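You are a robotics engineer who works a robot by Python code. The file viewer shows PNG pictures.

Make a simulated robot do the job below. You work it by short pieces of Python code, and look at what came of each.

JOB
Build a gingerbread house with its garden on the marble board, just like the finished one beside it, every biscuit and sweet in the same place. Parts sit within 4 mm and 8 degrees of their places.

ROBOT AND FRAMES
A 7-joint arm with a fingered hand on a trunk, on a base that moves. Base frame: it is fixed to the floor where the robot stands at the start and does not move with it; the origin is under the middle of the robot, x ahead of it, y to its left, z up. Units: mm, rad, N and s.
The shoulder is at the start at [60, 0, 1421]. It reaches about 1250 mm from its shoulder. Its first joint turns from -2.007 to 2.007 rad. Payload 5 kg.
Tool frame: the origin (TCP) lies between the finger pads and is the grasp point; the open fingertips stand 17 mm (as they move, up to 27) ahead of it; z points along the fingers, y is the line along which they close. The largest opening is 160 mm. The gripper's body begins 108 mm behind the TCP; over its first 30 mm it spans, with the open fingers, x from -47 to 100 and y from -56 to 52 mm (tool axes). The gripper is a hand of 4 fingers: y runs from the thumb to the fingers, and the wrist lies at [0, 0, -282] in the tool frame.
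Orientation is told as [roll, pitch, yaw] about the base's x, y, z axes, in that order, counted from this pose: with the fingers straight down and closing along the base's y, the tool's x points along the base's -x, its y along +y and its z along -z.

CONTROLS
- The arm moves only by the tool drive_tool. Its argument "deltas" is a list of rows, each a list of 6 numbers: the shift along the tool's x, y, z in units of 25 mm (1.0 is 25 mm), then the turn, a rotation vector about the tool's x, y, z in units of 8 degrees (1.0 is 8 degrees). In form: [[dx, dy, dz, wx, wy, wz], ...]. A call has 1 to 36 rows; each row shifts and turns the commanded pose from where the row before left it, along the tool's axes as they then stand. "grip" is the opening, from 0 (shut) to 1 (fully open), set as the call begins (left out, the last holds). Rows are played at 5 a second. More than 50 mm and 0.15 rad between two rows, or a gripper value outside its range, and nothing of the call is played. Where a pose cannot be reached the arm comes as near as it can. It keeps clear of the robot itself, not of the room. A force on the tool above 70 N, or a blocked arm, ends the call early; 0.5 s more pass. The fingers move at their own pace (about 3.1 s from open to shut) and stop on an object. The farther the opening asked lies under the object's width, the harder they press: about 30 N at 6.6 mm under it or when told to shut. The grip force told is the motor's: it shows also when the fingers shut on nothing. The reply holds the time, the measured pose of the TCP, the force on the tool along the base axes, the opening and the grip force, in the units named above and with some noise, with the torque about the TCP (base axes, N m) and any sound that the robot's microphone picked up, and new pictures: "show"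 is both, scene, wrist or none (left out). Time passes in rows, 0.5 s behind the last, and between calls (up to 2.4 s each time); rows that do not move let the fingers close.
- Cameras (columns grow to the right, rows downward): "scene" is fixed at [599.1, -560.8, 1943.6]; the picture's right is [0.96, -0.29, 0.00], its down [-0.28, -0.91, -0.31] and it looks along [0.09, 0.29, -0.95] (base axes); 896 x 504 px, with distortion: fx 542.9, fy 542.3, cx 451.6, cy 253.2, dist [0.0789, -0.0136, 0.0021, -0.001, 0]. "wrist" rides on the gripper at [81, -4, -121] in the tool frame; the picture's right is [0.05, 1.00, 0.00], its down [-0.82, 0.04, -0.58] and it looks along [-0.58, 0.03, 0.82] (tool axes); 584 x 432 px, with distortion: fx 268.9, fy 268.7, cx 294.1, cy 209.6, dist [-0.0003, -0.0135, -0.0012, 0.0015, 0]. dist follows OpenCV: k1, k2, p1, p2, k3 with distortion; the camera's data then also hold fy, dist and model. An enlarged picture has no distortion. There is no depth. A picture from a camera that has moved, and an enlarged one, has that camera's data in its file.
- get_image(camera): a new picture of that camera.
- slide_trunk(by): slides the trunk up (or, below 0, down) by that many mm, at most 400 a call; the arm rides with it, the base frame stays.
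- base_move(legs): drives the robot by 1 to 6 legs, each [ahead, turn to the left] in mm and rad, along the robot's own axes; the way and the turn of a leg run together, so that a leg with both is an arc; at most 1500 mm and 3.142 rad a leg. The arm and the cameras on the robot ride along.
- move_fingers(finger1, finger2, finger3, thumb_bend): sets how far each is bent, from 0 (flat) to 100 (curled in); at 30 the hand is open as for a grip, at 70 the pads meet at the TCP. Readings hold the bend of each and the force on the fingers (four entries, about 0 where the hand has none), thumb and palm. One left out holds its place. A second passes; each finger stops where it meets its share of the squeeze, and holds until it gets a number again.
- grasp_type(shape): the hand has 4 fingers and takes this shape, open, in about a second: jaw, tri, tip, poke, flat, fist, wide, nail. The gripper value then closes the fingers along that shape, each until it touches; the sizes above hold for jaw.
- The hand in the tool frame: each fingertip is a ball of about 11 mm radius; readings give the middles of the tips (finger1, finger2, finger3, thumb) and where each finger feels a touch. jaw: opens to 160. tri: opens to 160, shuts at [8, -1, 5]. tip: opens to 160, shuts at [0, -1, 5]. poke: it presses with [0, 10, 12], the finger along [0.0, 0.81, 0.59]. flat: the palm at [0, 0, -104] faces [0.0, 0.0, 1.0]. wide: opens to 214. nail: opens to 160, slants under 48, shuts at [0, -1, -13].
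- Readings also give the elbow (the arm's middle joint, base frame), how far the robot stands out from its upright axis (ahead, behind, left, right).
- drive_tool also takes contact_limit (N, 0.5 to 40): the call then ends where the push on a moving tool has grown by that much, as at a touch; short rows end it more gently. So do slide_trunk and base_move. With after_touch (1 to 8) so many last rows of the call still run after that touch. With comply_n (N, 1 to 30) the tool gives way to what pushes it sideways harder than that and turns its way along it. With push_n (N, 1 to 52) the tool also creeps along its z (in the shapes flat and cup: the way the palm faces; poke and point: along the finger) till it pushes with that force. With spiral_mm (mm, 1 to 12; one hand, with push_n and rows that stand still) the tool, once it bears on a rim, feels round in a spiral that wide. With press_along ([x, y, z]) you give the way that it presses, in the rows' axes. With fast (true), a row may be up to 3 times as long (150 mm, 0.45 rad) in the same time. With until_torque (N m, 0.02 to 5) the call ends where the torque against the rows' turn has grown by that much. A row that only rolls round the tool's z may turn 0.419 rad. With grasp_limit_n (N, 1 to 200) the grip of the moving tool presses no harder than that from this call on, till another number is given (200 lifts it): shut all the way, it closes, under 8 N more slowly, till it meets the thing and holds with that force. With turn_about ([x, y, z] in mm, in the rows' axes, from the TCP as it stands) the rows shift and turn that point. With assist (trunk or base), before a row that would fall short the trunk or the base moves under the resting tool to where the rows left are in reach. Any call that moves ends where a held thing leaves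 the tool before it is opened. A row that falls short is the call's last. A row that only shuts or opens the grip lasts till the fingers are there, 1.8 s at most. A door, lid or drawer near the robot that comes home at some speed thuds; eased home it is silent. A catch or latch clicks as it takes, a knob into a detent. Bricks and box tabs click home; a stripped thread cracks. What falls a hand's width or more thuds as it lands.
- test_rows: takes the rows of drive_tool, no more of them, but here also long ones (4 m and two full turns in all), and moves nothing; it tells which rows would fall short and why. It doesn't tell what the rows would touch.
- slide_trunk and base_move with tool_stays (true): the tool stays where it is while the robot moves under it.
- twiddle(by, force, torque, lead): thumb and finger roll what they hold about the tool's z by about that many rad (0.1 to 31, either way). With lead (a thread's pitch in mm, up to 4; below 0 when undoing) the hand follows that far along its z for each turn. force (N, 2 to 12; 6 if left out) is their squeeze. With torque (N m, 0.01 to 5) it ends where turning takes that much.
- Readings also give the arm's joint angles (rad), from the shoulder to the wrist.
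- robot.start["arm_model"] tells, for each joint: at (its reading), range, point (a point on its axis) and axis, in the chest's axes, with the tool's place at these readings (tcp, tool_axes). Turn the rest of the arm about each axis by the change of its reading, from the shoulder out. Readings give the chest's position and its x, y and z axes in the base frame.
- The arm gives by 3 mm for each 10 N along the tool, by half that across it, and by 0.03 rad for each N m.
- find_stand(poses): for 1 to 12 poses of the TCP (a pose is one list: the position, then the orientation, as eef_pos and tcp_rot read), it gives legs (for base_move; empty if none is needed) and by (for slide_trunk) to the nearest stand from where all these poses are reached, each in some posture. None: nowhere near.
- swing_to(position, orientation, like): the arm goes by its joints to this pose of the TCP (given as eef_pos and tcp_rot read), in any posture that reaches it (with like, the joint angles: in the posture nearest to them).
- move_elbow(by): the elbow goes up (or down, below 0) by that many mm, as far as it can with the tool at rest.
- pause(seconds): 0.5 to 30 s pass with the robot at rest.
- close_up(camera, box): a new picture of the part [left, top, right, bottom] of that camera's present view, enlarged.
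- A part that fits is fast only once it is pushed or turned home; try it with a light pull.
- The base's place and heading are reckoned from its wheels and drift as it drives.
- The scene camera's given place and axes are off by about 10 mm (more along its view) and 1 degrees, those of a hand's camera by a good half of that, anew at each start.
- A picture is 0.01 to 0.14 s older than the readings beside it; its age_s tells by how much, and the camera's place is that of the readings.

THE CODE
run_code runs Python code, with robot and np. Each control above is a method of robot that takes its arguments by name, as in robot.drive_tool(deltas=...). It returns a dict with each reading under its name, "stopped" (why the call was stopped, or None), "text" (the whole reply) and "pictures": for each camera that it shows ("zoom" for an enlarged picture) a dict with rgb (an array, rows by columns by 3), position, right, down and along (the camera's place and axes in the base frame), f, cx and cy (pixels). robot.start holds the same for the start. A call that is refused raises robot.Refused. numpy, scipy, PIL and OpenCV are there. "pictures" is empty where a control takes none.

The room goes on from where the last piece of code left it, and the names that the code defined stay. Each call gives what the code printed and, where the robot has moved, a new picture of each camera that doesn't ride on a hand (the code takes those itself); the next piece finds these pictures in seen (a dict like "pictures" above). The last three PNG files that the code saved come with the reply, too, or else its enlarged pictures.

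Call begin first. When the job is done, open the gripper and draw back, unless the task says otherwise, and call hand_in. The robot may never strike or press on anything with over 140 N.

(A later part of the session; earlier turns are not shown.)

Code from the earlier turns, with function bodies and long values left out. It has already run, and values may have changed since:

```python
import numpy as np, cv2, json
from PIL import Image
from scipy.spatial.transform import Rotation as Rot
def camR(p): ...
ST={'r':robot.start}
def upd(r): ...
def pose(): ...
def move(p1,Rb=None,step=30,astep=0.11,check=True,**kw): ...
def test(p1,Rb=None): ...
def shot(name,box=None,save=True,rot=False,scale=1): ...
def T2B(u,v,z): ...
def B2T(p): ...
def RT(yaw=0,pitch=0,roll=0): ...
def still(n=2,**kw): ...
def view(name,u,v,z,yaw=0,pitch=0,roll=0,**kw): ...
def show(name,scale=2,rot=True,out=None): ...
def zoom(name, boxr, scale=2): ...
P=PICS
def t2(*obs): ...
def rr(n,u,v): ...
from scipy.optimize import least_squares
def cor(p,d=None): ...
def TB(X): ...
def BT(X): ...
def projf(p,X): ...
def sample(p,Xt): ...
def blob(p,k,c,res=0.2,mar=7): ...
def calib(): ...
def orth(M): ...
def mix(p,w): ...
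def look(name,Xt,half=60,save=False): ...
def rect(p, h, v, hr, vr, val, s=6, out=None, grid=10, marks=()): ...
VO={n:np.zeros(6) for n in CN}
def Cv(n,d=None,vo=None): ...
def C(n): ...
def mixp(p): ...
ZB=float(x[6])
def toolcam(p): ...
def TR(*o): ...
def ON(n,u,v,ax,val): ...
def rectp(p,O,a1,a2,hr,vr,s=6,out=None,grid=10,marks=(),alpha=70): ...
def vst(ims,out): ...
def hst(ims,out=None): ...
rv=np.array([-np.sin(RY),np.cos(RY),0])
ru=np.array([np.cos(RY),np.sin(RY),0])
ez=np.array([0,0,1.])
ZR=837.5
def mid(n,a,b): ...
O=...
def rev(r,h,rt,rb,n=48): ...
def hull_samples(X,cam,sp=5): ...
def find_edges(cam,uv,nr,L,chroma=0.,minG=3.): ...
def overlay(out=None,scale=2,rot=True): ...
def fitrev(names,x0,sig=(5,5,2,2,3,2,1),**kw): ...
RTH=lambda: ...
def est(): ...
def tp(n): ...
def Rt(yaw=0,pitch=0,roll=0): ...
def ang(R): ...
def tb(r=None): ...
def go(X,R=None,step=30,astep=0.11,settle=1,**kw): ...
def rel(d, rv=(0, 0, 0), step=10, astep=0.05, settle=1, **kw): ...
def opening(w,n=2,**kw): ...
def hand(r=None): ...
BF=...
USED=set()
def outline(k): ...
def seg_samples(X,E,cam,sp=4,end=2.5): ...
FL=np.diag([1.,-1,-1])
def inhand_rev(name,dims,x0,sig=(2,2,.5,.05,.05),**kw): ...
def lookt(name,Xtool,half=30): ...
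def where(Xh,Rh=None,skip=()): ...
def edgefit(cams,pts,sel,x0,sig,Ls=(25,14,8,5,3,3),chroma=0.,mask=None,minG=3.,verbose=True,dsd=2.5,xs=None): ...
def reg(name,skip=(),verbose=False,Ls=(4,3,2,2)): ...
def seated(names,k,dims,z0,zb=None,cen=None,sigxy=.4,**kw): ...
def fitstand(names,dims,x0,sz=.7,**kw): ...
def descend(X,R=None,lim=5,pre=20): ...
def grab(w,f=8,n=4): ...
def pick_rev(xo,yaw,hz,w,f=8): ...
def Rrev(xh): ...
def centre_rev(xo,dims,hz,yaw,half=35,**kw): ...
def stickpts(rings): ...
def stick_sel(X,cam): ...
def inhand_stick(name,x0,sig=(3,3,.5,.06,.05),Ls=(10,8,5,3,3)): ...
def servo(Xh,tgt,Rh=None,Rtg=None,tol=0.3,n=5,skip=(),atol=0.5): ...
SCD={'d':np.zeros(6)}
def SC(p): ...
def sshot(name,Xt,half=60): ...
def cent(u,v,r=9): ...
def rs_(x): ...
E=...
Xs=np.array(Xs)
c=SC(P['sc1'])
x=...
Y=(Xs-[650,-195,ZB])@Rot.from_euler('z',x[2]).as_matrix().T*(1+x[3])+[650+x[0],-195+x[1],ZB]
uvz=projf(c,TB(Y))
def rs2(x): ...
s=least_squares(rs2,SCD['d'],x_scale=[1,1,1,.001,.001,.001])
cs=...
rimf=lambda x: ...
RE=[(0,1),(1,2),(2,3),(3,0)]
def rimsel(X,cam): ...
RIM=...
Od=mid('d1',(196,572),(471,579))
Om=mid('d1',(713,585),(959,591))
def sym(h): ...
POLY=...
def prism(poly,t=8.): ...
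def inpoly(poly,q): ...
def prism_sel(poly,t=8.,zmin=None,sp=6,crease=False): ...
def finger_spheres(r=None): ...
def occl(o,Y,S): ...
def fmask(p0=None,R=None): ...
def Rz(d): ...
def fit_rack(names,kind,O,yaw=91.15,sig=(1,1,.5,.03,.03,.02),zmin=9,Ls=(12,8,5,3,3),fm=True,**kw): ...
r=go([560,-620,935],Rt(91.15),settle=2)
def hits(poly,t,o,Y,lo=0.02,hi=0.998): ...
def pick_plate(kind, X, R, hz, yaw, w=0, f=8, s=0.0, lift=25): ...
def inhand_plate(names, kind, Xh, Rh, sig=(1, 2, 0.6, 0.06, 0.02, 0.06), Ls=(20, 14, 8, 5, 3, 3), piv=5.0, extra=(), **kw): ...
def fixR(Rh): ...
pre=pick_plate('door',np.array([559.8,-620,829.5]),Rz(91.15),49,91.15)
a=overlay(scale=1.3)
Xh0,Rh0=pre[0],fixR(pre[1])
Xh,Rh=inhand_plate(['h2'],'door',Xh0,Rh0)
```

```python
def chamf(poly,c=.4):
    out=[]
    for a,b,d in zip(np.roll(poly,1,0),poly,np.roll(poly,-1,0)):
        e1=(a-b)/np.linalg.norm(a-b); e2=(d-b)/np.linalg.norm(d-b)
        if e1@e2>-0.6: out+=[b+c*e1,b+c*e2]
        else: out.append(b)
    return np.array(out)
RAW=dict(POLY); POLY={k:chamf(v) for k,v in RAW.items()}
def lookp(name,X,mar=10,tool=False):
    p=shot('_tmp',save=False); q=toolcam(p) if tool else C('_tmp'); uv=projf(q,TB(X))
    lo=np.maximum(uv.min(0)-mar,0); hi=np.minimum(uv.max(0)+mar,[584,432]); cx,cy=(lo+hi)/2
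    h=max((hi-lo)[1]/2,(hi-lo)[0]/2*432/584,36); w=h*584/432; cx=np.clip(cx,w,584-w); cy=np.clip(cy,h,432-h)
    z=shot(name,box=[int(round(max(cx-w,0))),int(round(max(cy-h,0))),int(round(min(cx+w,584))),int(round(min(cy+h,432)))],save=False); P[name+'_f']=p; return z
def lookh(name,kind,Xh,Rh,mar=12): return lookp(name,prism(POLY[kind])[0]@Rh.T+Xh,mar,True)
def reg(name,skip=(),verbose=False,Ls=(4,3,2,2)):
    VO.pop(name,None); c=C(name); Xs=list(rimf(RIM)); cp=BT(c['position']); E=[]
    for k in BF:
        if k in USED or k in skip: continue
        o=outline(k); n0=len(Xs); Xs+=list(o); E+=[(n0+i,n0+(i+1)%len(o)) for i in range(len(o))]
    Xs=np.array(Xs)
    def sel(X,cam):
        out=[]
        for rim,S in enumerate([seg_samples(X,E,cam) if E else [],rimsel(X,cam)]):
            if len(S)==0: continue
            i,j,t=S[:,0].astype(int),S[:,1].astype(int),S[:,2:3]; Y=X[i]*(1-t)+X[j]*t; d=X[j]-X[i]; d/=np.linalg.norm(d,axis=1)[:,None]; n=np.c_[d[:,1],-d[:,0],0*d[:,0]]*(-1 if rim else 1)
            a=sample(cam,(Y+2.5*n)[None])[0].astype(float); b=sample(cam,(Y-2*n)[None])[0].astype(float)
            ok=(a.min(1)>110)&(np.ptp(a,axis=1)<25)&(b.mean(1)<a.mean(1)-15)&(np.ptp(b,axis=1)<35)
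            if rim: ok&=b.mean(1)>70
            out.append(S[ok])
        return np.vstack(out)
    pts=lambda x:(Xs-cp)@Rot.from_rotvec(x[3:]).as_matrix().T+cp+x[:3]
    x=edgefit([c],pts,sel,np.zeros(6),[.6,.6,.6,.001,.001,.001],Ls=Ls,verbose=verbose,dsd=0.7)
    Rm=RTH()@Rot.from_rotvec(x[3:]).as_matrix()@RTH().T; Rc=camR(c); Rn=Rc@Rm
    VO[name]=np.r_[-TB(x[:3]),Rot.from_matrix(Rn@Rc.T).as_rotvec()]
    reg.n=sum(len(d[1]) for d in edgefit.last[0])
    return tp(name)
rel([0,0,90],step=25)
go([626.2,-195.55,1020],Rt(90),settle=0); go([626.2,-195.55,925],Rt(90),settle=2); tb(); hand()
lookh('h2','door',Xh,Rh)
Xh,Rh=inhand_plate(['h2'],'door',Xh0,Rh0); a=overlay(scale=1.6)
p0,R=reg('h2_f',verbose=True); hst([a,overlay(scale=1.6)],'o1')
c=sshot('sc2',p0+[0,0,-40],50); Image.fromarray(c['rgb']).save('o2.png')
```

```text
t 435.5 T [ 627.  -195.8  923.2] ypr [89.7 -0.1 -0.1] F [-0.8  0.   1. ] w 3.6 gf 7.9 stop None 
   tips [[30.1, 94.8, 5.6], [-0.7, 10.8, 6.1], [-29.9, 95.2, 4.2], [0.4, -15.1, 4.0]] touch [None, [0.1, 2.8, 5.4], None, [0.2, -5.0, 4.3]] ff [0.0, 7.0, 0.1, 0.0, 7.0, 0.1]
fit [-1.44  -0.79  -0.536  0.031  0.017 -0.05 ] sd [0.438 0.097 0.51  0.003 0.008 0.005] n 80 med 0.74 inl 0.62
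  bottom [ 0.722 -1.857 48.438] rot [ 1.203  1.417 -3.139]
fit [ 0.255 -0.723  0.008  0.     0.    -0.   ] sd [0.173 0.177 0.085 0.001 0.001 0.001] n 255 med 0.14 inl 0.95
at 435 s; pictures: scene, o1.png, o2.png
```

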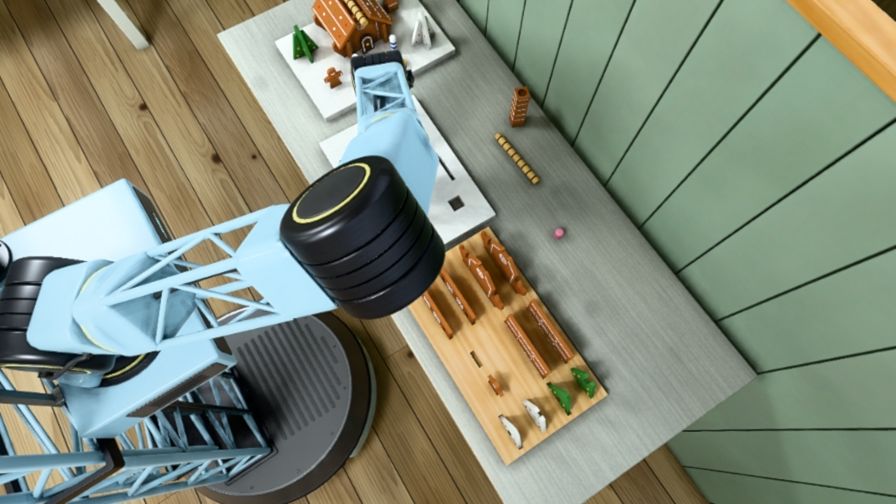

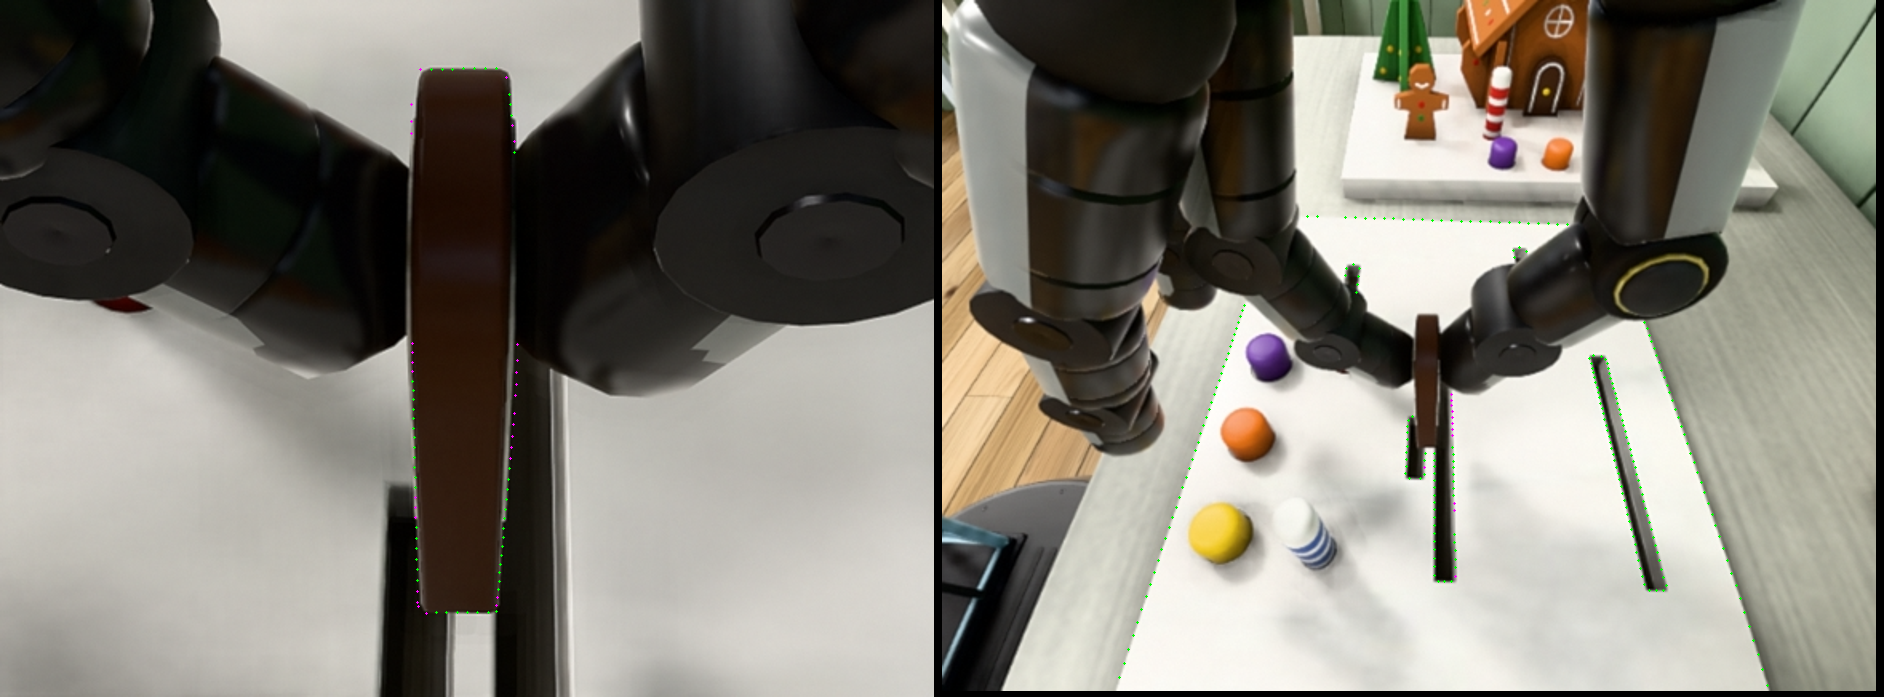

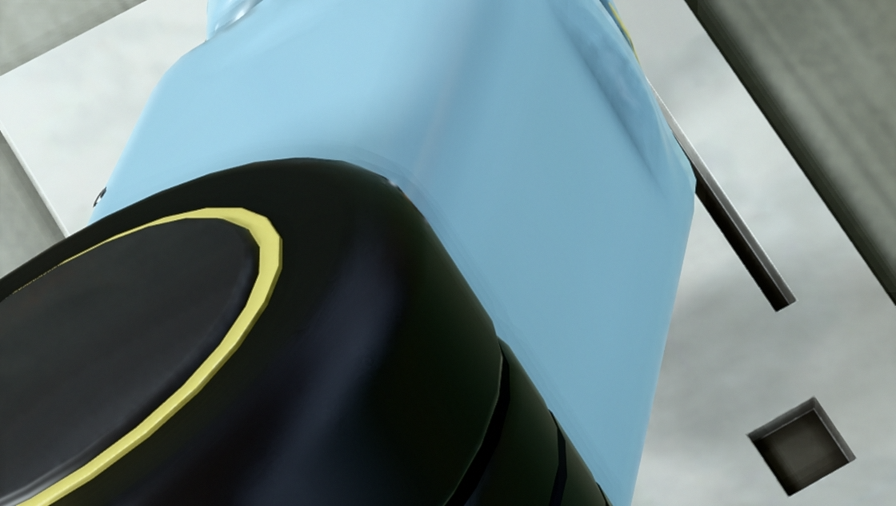

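```python
go([690,-195.55,925],Rt(90),settle=2)
lookh('h2','door',Xh,Rh)
Xh,Rh=inhand_plate(['h2'],'door',np.array([.7,-2.47,49]),Rot.from_rotvec(np.radians([1.87,.1,-.3])).as_matrix()@FL,Ls=(8,5,3,3,2),chroma=.5); a=overlay(scale=1.6); a.save('o1.png')
```

```text
fit [-0.671 -0.06   0.28   0.012  0.002  0.002] sd [0.561 0.068 0.534 0.003 0.015 0.006] n 88 med 0.53 inl 0.94
  bottom [ 0.14  -3.075 49.244] rot [ 2.581  0.241 -0.164]
at 437 s; pictures: scene, o1.png
```

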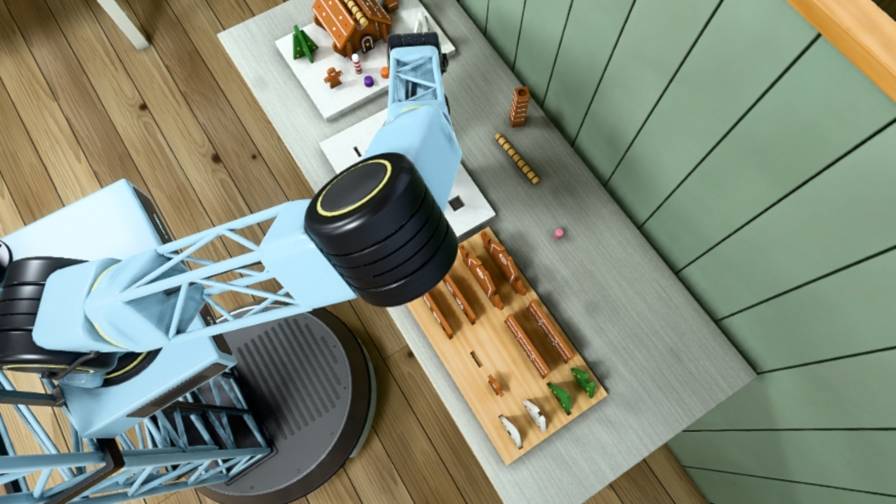

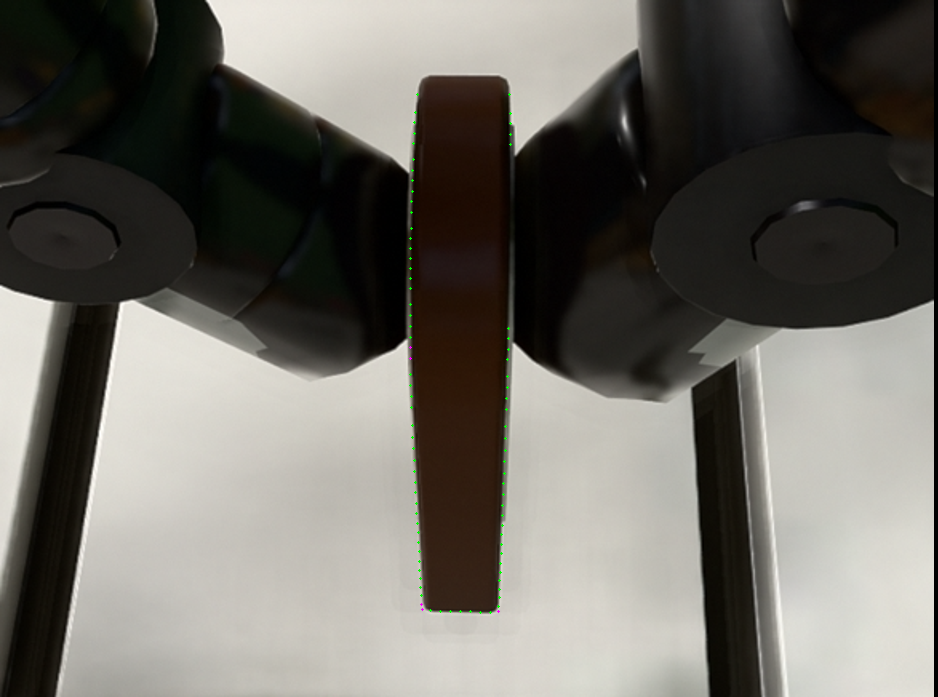

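```python
def approach(Xh,Rh,tgt,Rtg,**kw):
    R=Rtg@Rh.T; return go(np.array(tgt)-R@Xh,R,settle=2,**kw)
def lower(Xh,d=14,lim=2.5,skip=()):
    r=rel([0,0,-d],step=1,contact_limit=lim); tb(); hand(); print('   torque',r['wrist_torque']); X=where(Xh,skip=skip)[0]; print('  bottom now',X,'depth',round(ZB-X[2],1)); return X
Rtg=Rt(90)@FL
approach(Xh,Rh,[626.2,-195.55,ZB+25],Rtg)
servo(Xh,[626.2,-195.55,ZB+2.5],Rh,Rtg,tol=.35,skip=['door'])
X=lower(Xh,skip=['door'])
lookh('h3','door',Xh,Rh,25); show('h3',out='o1',scale=1.6)
```

```text
err [ 0.71 -0.19 22.59] rot [-0.15 -0.63  0.03] n 251
  err [-0.3  -0.71 -0.59] rot [ 0.15 -0.05  0.07] n 239
  err [-0.37 -0.7  -0.68] rot [ 0.11 -0.08  0.06] n 234
  err [0.24 0.15 0.22] rot [ 0.12 -0.06  0.06] n 238
t 444.5 T [ 625.8 -194.7  878.8] ypr [89.9 -0.4  2.6] F [-0.4 -0.1  0.3] w 3.5 gf 8.1 stop stopped in row 15: the force on the tool changed by as much as was asked; the commanded pose now lies on the row's line, as far along as the tool got 
   tips [[30.1, 94.8, 5.6], [-0.7, 10.8, 6.1], [-29.9, 95.2, 4.2], [0.4, -15.1, 4.0]] touch [None, [-0.6, 2.5, 6.2], None, [-0.2, -4.5, 4.1]] ff [0.1, 7.3, 0.0, 0.0, 7.1, 0.0]
   torque [0.0, -0.02, 0.0]
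  bottom now [ 625.898 -194.679  829.591] depth 9.3
at 444 s; pictures: scene, o1.png
```

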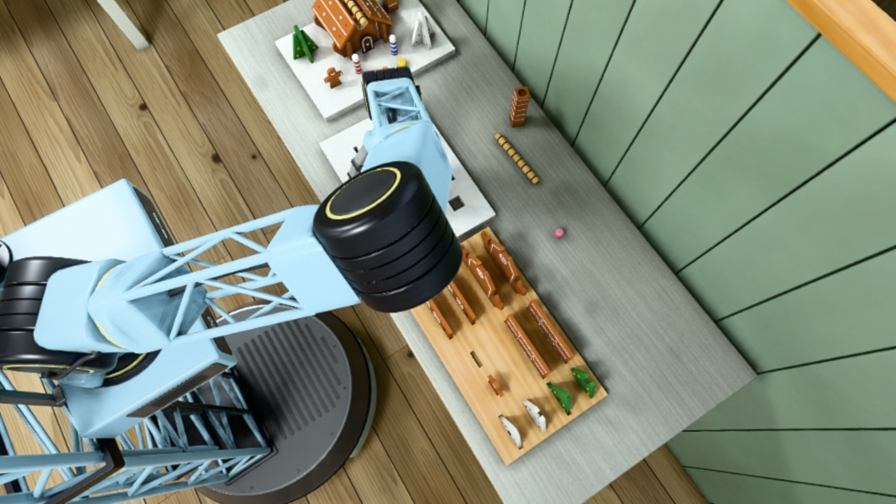

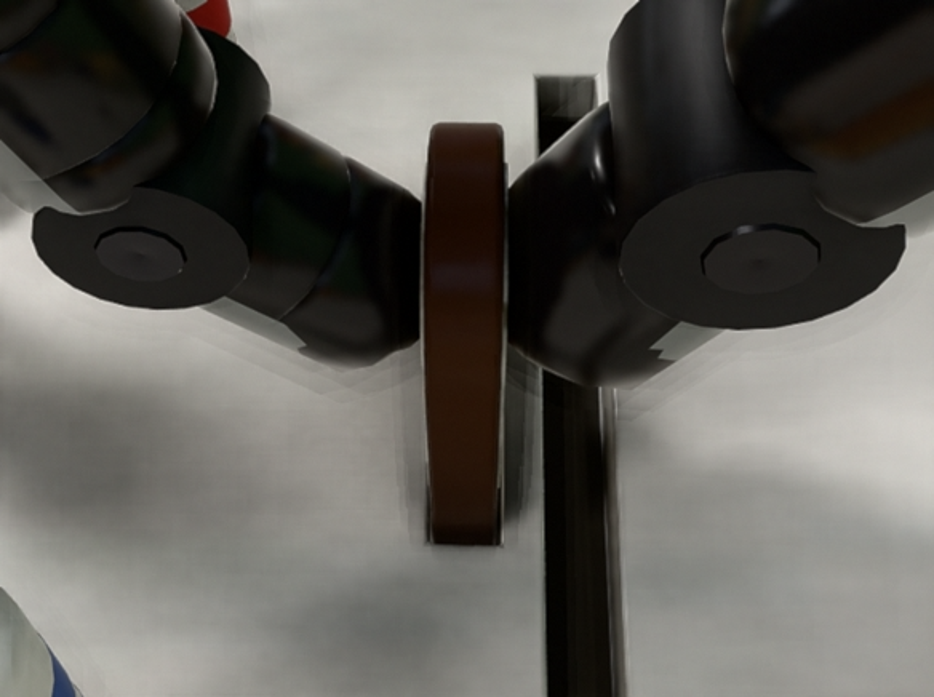

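```python
r=opening(22); tb(); USED.add('door')
rel([0,0,45],step=8,settle=1); rel([0,0,90],step=30); opening(26)
go([561,-684.6,1010],Rt(91.15),settle=0); r=go([561,-684.6,945],Rt(91.15),settle=2); tb(); print(r['joint angles'])
look('d2',[561,-684.6,865],40)
Xd,Rd=fit_rack(['d2'],'man',[561.2,-684.6,829.5]); overlay('o1',1.6)
```

```text
t 446.5 T [ 625.8 -194.7  878.5] ypr [89.9 -0.4  2.6] F [0.1 0.6 0.5] w 24.3 gf 0.0 stop None 
t 455.4 T [ 560.1 -683.8  946.3] ypr [91.   0.1 -0.2] F [-0.6 -0.4  0.7] w 27.6 gf 0.0 stop None 
[1.511, 1.038, 1.147, 1.997, -1.194, 1.005, -2.878]
fit [ 561.08  -683.79   829.65    -0.019    0.003   -0.001] sd [0.127 0.655 0.478 0.022 0.003 0.003] n 101 med 0.19 inl 0.94
  rot deg [-1.089  0.188 -0.077]
at 455 s; pictures: scene, o1.png
```

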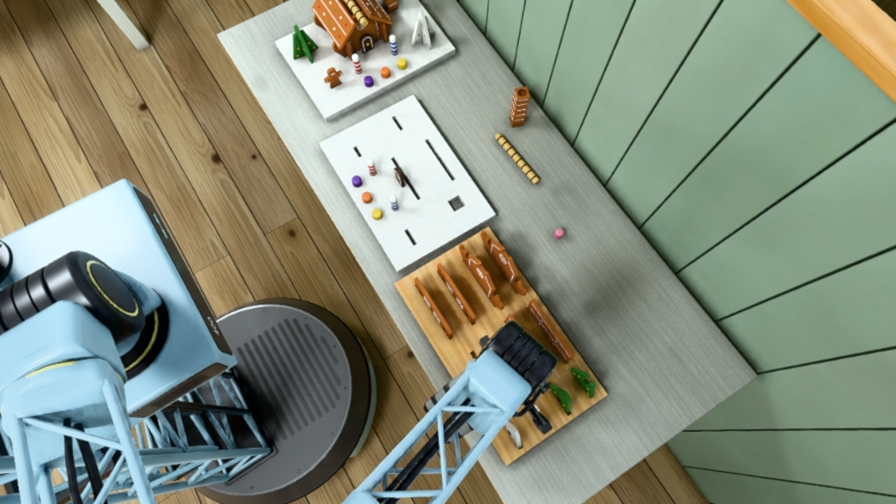

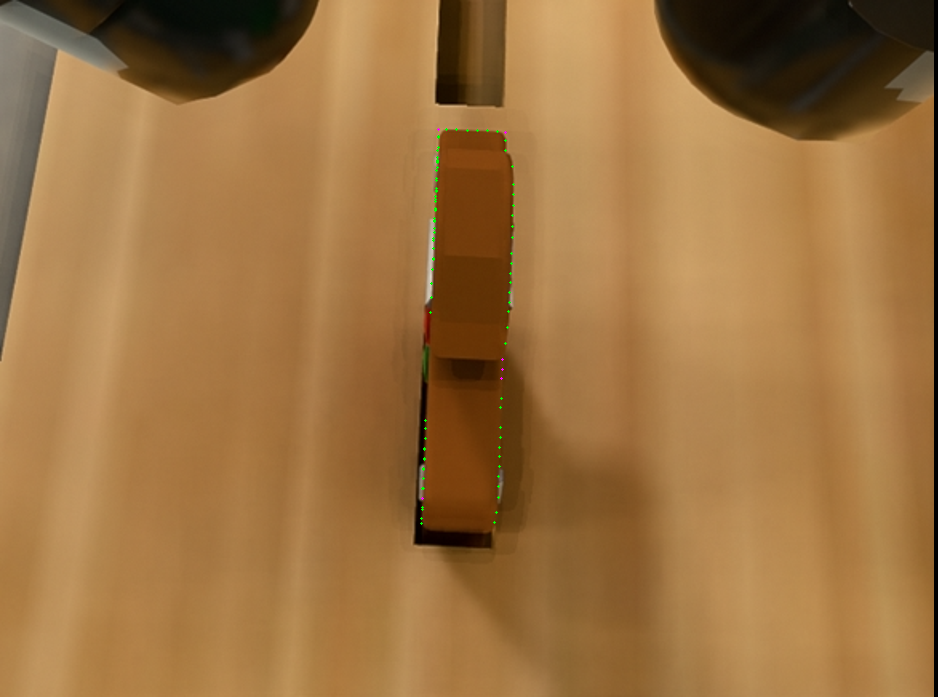

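```python
def pick_plate(kind,X,R,hz,yaw,w=0,f=8,s=0.,lift=25,yc=-.8,nofit=False):
    Rg=Rt(yaw); tgt=X+R@[s,0,hz]-Rg@[0,yc,0]; X0=prism(POLY[kind])[0]
    r=descend(tgt,Rg,lim=4)
    if r['stopped']: return None
    for it in range(2):
        lookp('_p',X0@R.T+X)
        X2,R2=fit_rack(['_p'],kind,X,yaw=np.degrees(np.arctan2(R[1,0],R[0,0])),sig=(1.5,.7,.4,.01,.03,.01)); p0,Rg2=tp('_p')
        t=Rg2.T@(X2+R2@[s,0,hz-5]-p0); print('  in tool',t)
        pre=(Rg2.T@(X2-p0),fixR(Rg2.T@R2))
        if it or (abs(t[1]-yc)<0.8 and abs(t[0])<1.5): break
        rel(Rg2@[t[0],t[1]-yc,0],settle=2,contact_limit=4)
    pick_plate.im=overlay(scale=1.3); hand()
    grab(w,f)
    r=rel([0,0,lift],step=3,contact_limit=6); tb(); hand()
    return pre
pre=pick_plate('man',np.array([561.1,-684.3,829.5]),Rz(91.15),50,91.15); print(pre[0])
rel([0,0,120],step=25)
go([620,-90,1020],Rt(90),settle=0); go([635,-75,930],Rt(90),settle=2); tb(); hand()
lookh('h2','man',*pre)
Xh,Rh=inhand_plate(['h2'],'man',*pre,chroma=.6); hst([pick_plate.im,overlay(scale=1.6)],'o1')
```

```text
t 459.1 T [ 561.6 -683.6  881. ] ypr [91.   0.1 -0.3] F [ 0.5 -0.1  0.4] w 27.6 gf 0.0 stop None 
fit [ 560.897 -684.093  829.574   -0.002    0.006    0.002] sd [0.153 0.491 0.388 0.009 0.003 0.003] n 81 med 0.36 inl 0.79
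  rot deg [-0.143  0.351  0.132]
  in tool [ 0.253 -0.02   5.934]
   tips [[29.8, 122.0, -12.1], [-0.5, 23.7, 5.7], [-29.5, 124.3, -14.4], [-0.6, -25.9, 4.3]] touch None ff [0.0, 0.1, 0.0, 0.0, 0.0, 0.1]
t 462.0 T [ 561.5 -683.7  880.9] ypr [91.   0.1 -0.2] F [ 0.8  0.6 -0.2] w 6.1 gf 7.9 stop None 
   tips [[30.2, 103.2, 1.6], [-0.8, 13.4, 6.1], [-30.3, 98.0, 4.1], [-0.1, -14.3, 3.9]] touch [None, [-0.4, 5.2, 4.5], None, [0.7, -3.3, 4.2]] ff [0.1, 6.4, 0.1, 0.1, 6.3, 0.1]
t 464.2 T [ 561.7 -683.3  905.9] ypr [91.   0.1 -0.3] F [ 0.2  0.1 -0.3] w 6.1 gf 7.8 stop None 
   tips [[29.7, 105.7, -0.3], [-0.8, 13.4, 6.1], [-30.3, 98.0, 4.1], [-0.1, -14.3, 3.9]] touch [None, [0.2, 5.3, 5.5], None, [-0.1, -2.5, 4.2]] ff [0.1, 6.3, 0.0, 0.1, 6.3, 0.0]
[ 0.245  0.476 50.931]
t 471.6 T [637.5 -73.6 930.7] ypr [89.9 -0.3 -0.1] F [ 1.   0.6 -0.7] w 6.1 gf 8.1 stop None 
   tips [[29.7, 105.7, -0.3], [-0.8, 13.4, 6.1], [-30.3, 98.0, 4.1], [0.3, -12.4, 2.8]] touch [None, [0.3, 4.9, 5.7], None, [0.2, -3.0, 4.1]] ff [0.0, 6.0, 0.0, 0.0, 6.0, 0.0]
fit [-0.349  1.246 -0.098  0.015  0.002 -0.043] sd [0.535 0.094 0.567 0.003 0.012 0.005] n 60 med 0.57 inl 0.65
  bottom [-0.023  1.006 50.835] rot [ 0.245  0.099 -2.7  ]
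at 472 s; pictures: scene, o1.png
```

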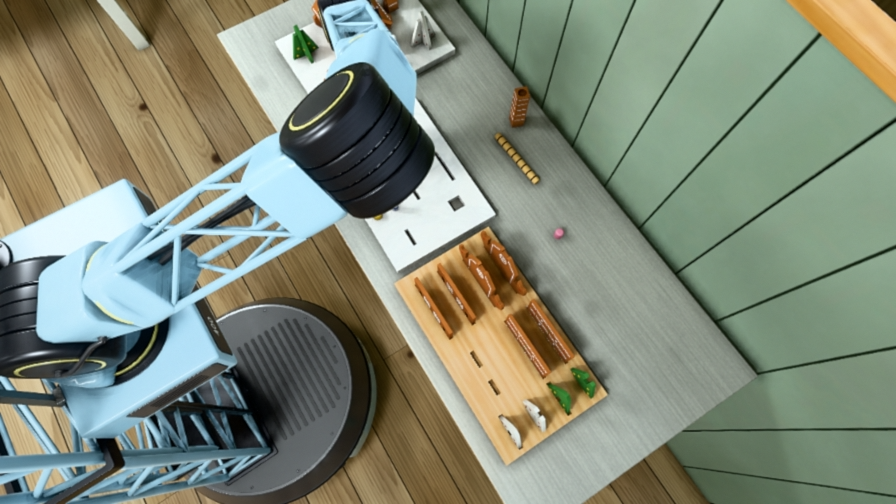

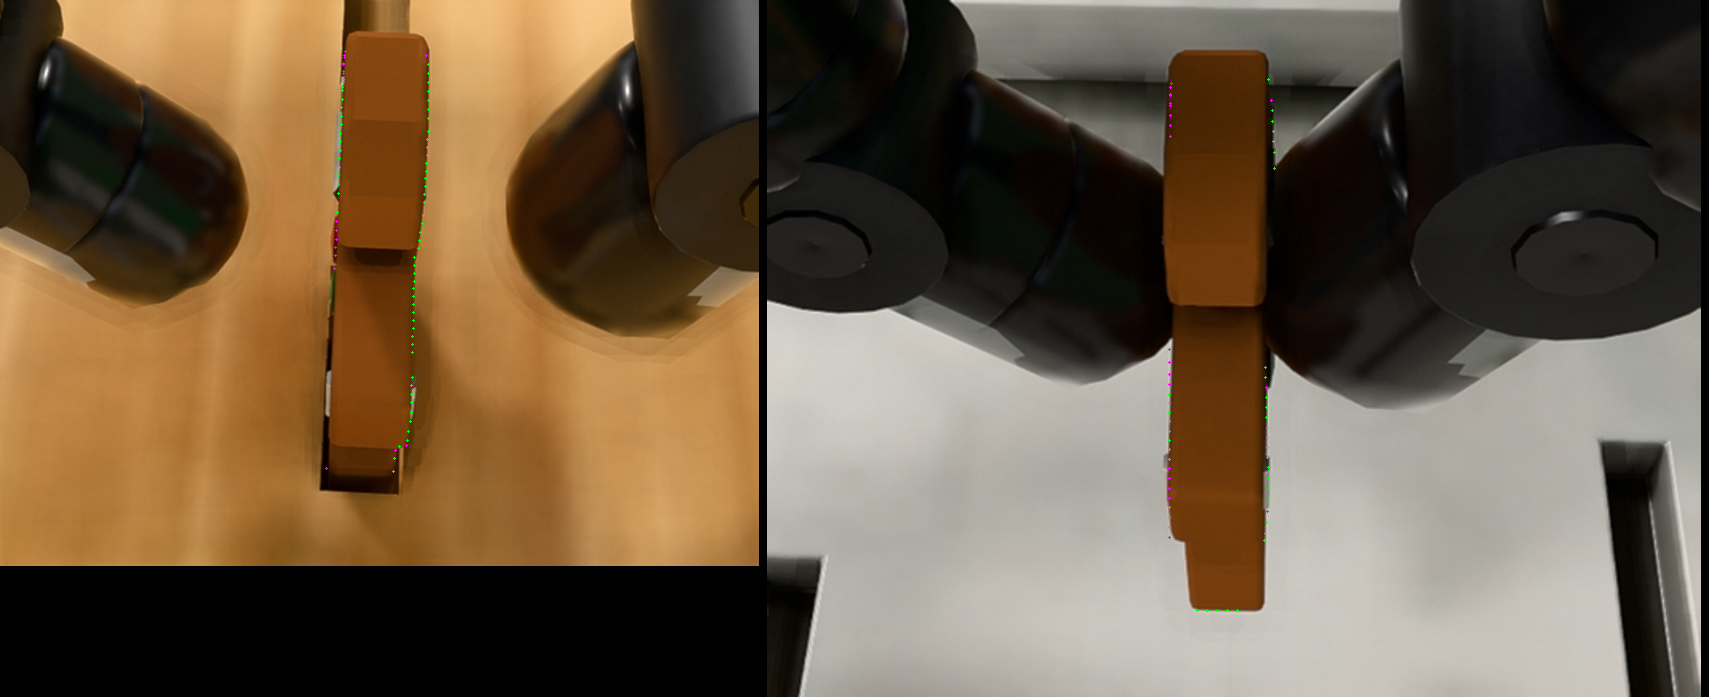

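```python
def finger_spheres(r=None):
    r=r or ST['r']; S=[]
    for k,(tip,b) in enumerate(zip(r['fingertips'],r['bend'])):
        tip=np.array(tip,float); sg=-1 if k==3 else 1; base=np.array([tip[0],sg*38,-110.]); rd=[9.5,14,16,17] if k==3 else [9,12,13,14]
        if b>50:
            j1=tip+[0,sg*17,-18]; j2=j1+[0,sg*(26 if k==3 else 20),-36]; ch=[tip,j1,j2,base]
        else:
            ch=[tip,tip*.8+base*.2+[0,sg*b*.2,0],tip*.5+base*.5+[0,sg*b*.3,0],base]
        for m,(a,b_) in enumerate(zip(ch,ch[1:])):
            for s in np.linspace(0,1,6): S.append(np.r_[a+(b_-a)*s,rd[m]*(1-s)+rd[m+1]*s])
    return np.array(S)
def occl(o,Y,S):
    d=Y-o; L=np.linalg.norm(d,axis=1); d=d/L[:,None]; w=S[:,:3]-o; t=np.minimum(d@w.T,L[:,None]); dist=np.linalg.norm(t[...,None]*d[:,None]-w[None],axis=2)
    return (dist<S[:,3]).any(1)
def inhand_plate(names,kind,Xh,Rh,sig=(1,2,.6,.06,.02,.06),Ls=(16,10,6,4,3,2),piv=5.,starts=((0,0),(2,0),(4,0),(2,1),(4,1),(2,-1),(4,-1)),crease=False,**kw):
    X0,_=prism(POLY[kind]); g=np.array([0,0,piv]); Y0=X0@Rh.T+Xh-g
    pts=lambda x:Y0@Rot.from_rotvec(x[3:]).as_matrix().T+g+x[:3]
    cams=[toolcam(P[n]) for n in names]; sel=prism_sel(POLY[kind],crease=crease); m=fmask(); best=None
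    for a,dy in starts:
        x=edgefit(cams,pts,sel,np.zeros(6),sig,Ls=Ls,mask=m,verbose=False,xs=[0,dy,0,np.radians(a),0,0],**kw)
        D,X=edgefit.last; e=np.concatenate([((projf(c,TB(X[i]*(1-t)+X[j]*t))-q)*nr).sum(1) for c,i,j,t,q,nr,w in D]); w=np.concatenate([d[6] for d in D])
        sc=(w*np.exp(-(e/1.0)**2)).sum()
        if best is None or sc>best[0]: best=(sc,x,edgefit.last,len(e),np.median(abs(e)))
    sc,x,edgefit.last,n,med=best
    dR=Rot.from_rotvec(x[3:]).as_matrix(); Xn=dR@(Xh-g)+g+x[:3]; Rn=dR@Rh
    print('  bottom',Xn,'rot',np.degrees(Rot.from_matrix(Rn@FL.T).as_rotvec()),'score',round(sc,1),'n',n,'med',round(med,2)); return Xn,Rn
Xh,Rh=inhand_plate(['h2'],'man',*pre,chroma=.9); overlay('o1',1.8)
```

```text
bottom [-0.175 -1.552 50.814] rot [ 2.995 -0.039 -0.513] score 95.2 n 197 med 0.27
at 472 s; pictures: o1.png
```

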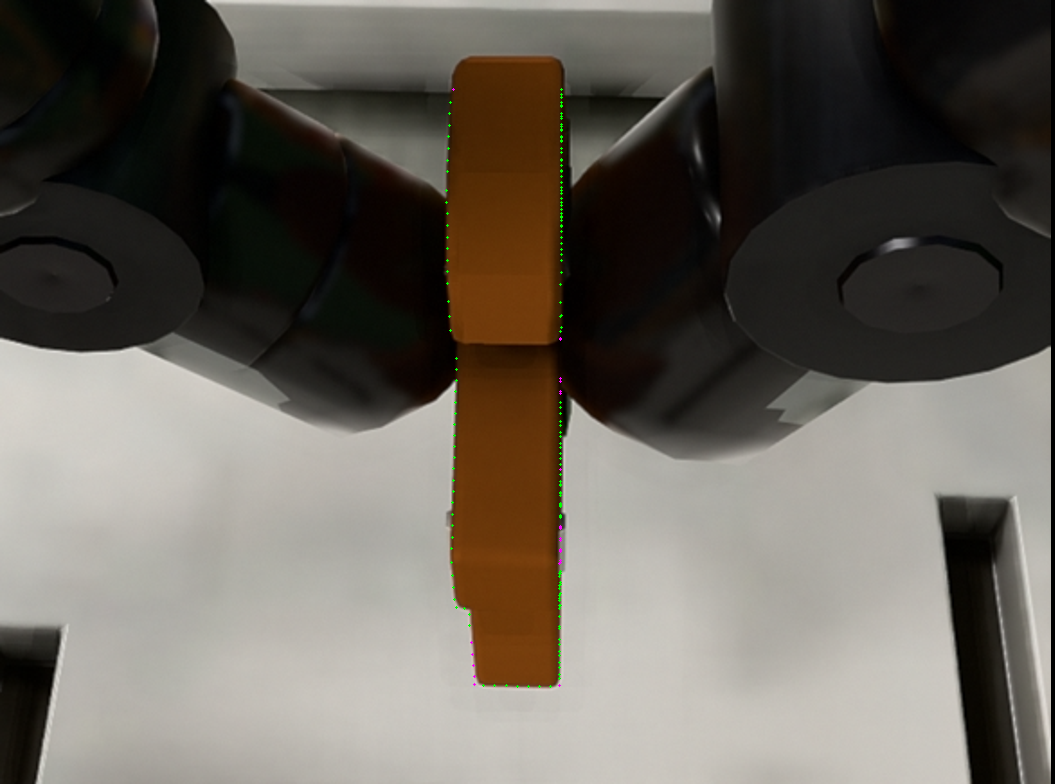

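```python
def put(k,Xh,Rh,yaw,tgt=None,tol=.35,hov=25,d=14,lim=2.5):
    Rtg=Rt(yaw)@FL; tgt=np.array(BF[k][:2] if tgt is None else tgt,float)
    if hov: approach(Xh,Rh,[*tgt,ZB+hov],Rtg)
    servo(Xh,[*tgt,ZB+2.5],Rh,Rtg,tol=tol,skip=[k])
    return lower(Xh,d,lim,skip=[k])
X=put('man',Xh,Rh,90)
lookh('h3','man',Xh,Rh,25); ims=[Image.fromarray(P['h3']['rgb']).rotate(180)]
if X[2]<ZB-7.5:
    r=opening(22); tb(); USED.add('man')
    rel([0,0,45],step=8,settle=1); rel([0,0,80],step=30,settle=2); shot('h4',save=False); ims.append(Image.fromarray(P['h4']['rgb']).rotate(180))
hst(ims,'o1')
```

```text
err [-1.78 -1.52 21.81] rot [-0.06 -0.18  0.1 ] n 167
  err [ 1.39  0.35 -0.05] rot [-0.01 -0.17  0.07] n 115
  err [ 0.15 -0.    0.66] rot [-0.01 -0.18  0.09] n 112
t 478.9 T [580.9 -81.3 880. ] ypr [89.7  0.1  2.8] F [-0.3 -0.4  0.6] w 6.3 gf 7.9 stop stopped in row 15: the force on the tool changed by as much as was asked; the commanded pose now lies on the row's line, as far along as the tool got 
   tips [[29.7, 105.7, -0.3], [-0.8, 13.4, 6.1], [-30.3, 98.0, 4.1], [0.3, -12.4, 2.8]] touch [None, [0.0, 4.9, 5.4], None, [-0.5, -3.0, 4.1]] ff [0.1, 6.7, 0.1, 0.0, 6.7, 0.1]
   torque [0.02, 0.0, 0.0]
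  bottom now [579.257 -80.589 829.073] depth 9.8
t 481.1 T [580.9 -81.2 879.7] ypr [89.7  0.1  2.8] F [ 0.6 -0.6 -0.4] w 23.6 gf 0.1 stop None
at 484 s; pictures: scene, o1.png
```

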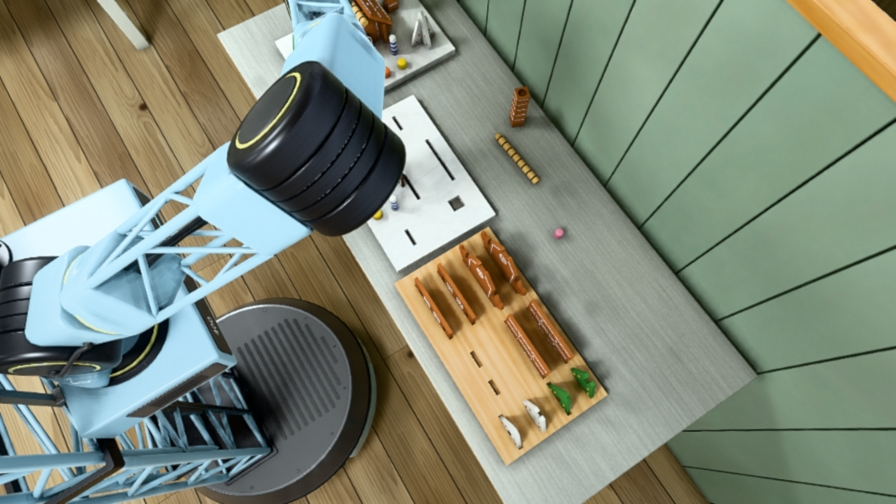

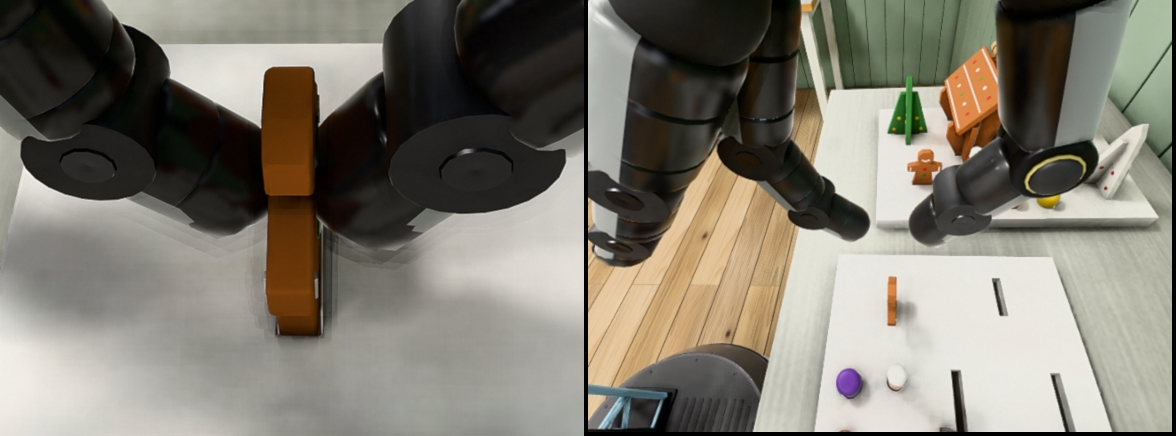

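```python
rel([0,0,40],step=30)
go([640,-300,1060],Rt(0),settle=0); go([653,-487,1040],Rt(-88.85),settle=0)
upd(robot.grasp_type(shape='jaw')); opening(17,4); hand()
go([653,-470,990],Rt(-88.85),settle=2); tb()
G1=O['G1']+5.2*ru-8*ez; print(G1)
lookp('d2',prism(POLY['gable'])[0]@Rz(91.15).T+G1)
Xd,Rd=fit_rack(['d2'],'gable',G1); overlay('o1',1.8)
```

```text
tips [[29.8, 18.9, 6.0], [0.3, 19.0, 5.9], [-29.8, 19.8, 5.7], [0.1, -21.4, 4.0]] touch None ff [0.1, 0.1, 0.1, 0.0, 0.0, 0.0]
t 498.1 T [ 652.  -470.4  989.6] ypr [-88.8   0.   -0.1] F [-0.3 -0.8  0.2] w 18.0 gf 0.1 stop None 
[ 652.941 -487.495  829.5  ]
fit [ 652.436 -487.226  829.447    0.001   -0.      -0.001] sd [0.364 0.593 0.469 0.012 0.004 0.002] n 126 med 0.57 inl 0.71
  rot deg [ 0.043 -0.006 -0.08 ]
at 498 s; pictures: scene, o1.png
```

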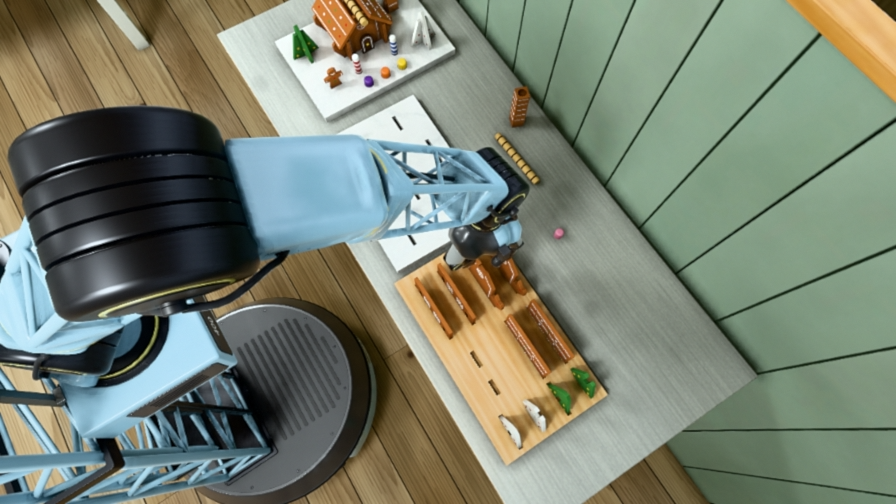

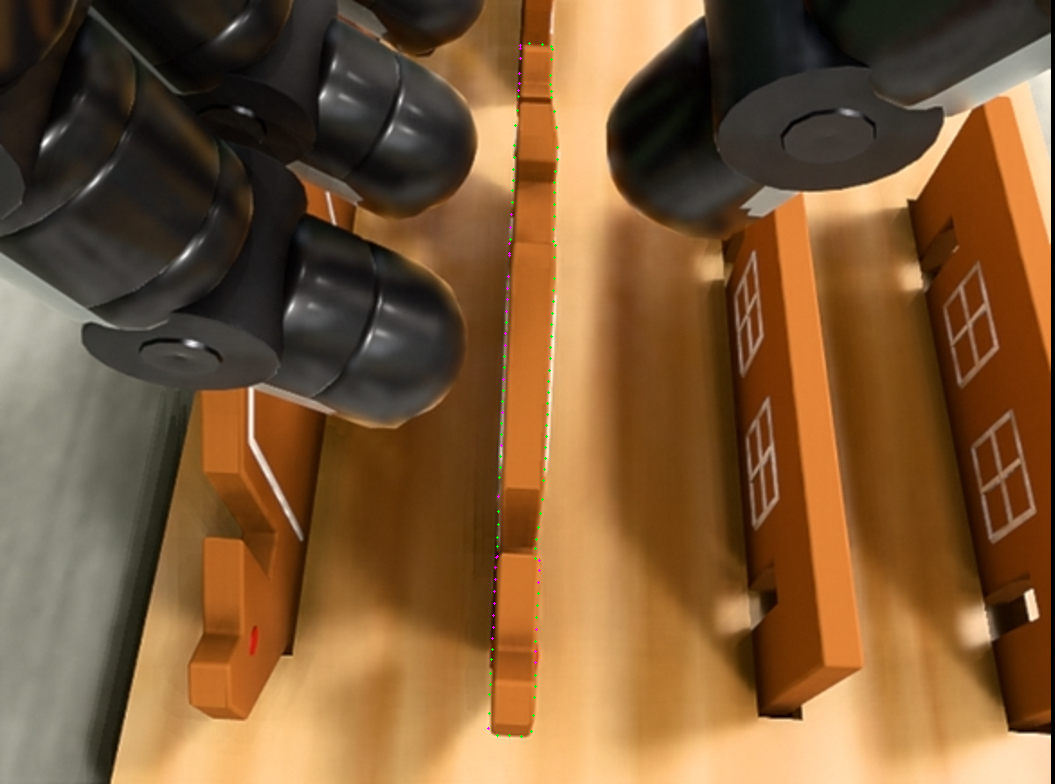

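```python
go([653,-487.3,968],Rt(-88.85),settle=2); tb()
pre=pick_plate('gable',np.array([652.6,-487.3,829.5]),Rz(91.15),93,-88.85,f=12,yc=-.5); print(pre[0],ang(pre[1]@FL@np.diag([-1,1,-1])))
print(ST['r']['wrist_torque'])
rel([0,0,25],step=8,settle=2); hand()
lookh('h2','gable',*pre)
Xh,Rh=inhand_plate(['h2'],'gable',*pre,chroma=.6); hst([pick_plate.im,overlay(scale=1.8)],'o1')
```

```text
t 499.0 T [ 653.2 -487.2  967.7] ypr [-88.8   0.1  -0.1] F [-0.3 -0.3 -0.1] w 18.0 gf 0.1 stop None 
t 502.1 T [ 652.1 -487.1  922.6] ypr [-88.8  -0.2   0.4] F [-0.3  1.2 -0.1] w 18.0 gf 0.1 stop None 
fit [ 652.462 -487.233  829.479   -0.002   -0.002   -0.002] sd [0.396 0.438 0.355 0.007 0.004 0.003] n 131 med 0.51 inl 0.66
  rot deg [-0.097 -0.12  -0.11 ]
  in tool [-0.139  0.083  5.432]
   tips [[29.8, 18.9, 6.0], [0.3, 19.0, 5.9], [-29.8, 19.8, 5.7], [0.1, -21.4, 4.0]] touch None ff [0.1, 0.0, 0.1, 0.1, 0.1, 0.1]
t 504.6 T [ 652.2 -487.2  922.3] ypr [-88.8  -0.2   0.4] F [ 0.6 -0.5  0.9] w 4.0 gf 12.2 stop None 
   tips [[29.9, 10.9, 6.2], [0.5, 11.3, 5.8], [-29.6, 10.9, 5.4], [-0.2, -15.3, 4.1]] touch [[30.2, 3.0, 6.3], [0.7, 1.8, 5.0], [-30.2, 2.0, 5.9], [0.0, -6.3, 4.3]] ff [3.3, 3.6, 3.5, 0.0, 10.1, 0.0]
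t 506.8 T [ 653.7 -486.6  947.7] ypr [-88.8  -0.2   0.4] F [-0.6  1.2 -0.5] w 3.9 gf 11.5 stop None 
   tips [[29.9, 10.9, 6.2], [0.5, 11.3, 5.8], [-28.8, 10.9, 6.9], [-0.2, -15.3, 4.1]] touch [[29.8, 1.6, 6.4], [-0.6, 1.3, 6.2], [-29.9, 2.2, 5.7], [0.4, -6.0, 4.0]] ff [3.3, 3.3, 3.4, 0.0, 9.9, 0.0]
[ 0.056 -0.227 93.431] [0.128 0.127 0.202]
[0.03, 0.0, 0.01]
   tips [[29.9, 10.9, 6.2], [0.5, 11.3, 5.8], [-28.8, 10.9, 6.9], [-0.2, -15.3, 4.1]] touch [[29.9, 2.2, 6.4], [-0.4, 1.7, 6.5], [-29.9, 1.7, 5.7], [0.3, -5.7, 4.3]] ff [3.3, 3.3, 3.3, 0.0, 9.8, 0.0]
  bottom [ 0.582 -5.606 93.323] rot [2.694 0.325 0.062] score 79.1 n 128 med 0.41
at 508 s; pictures: scene, o1.png
```

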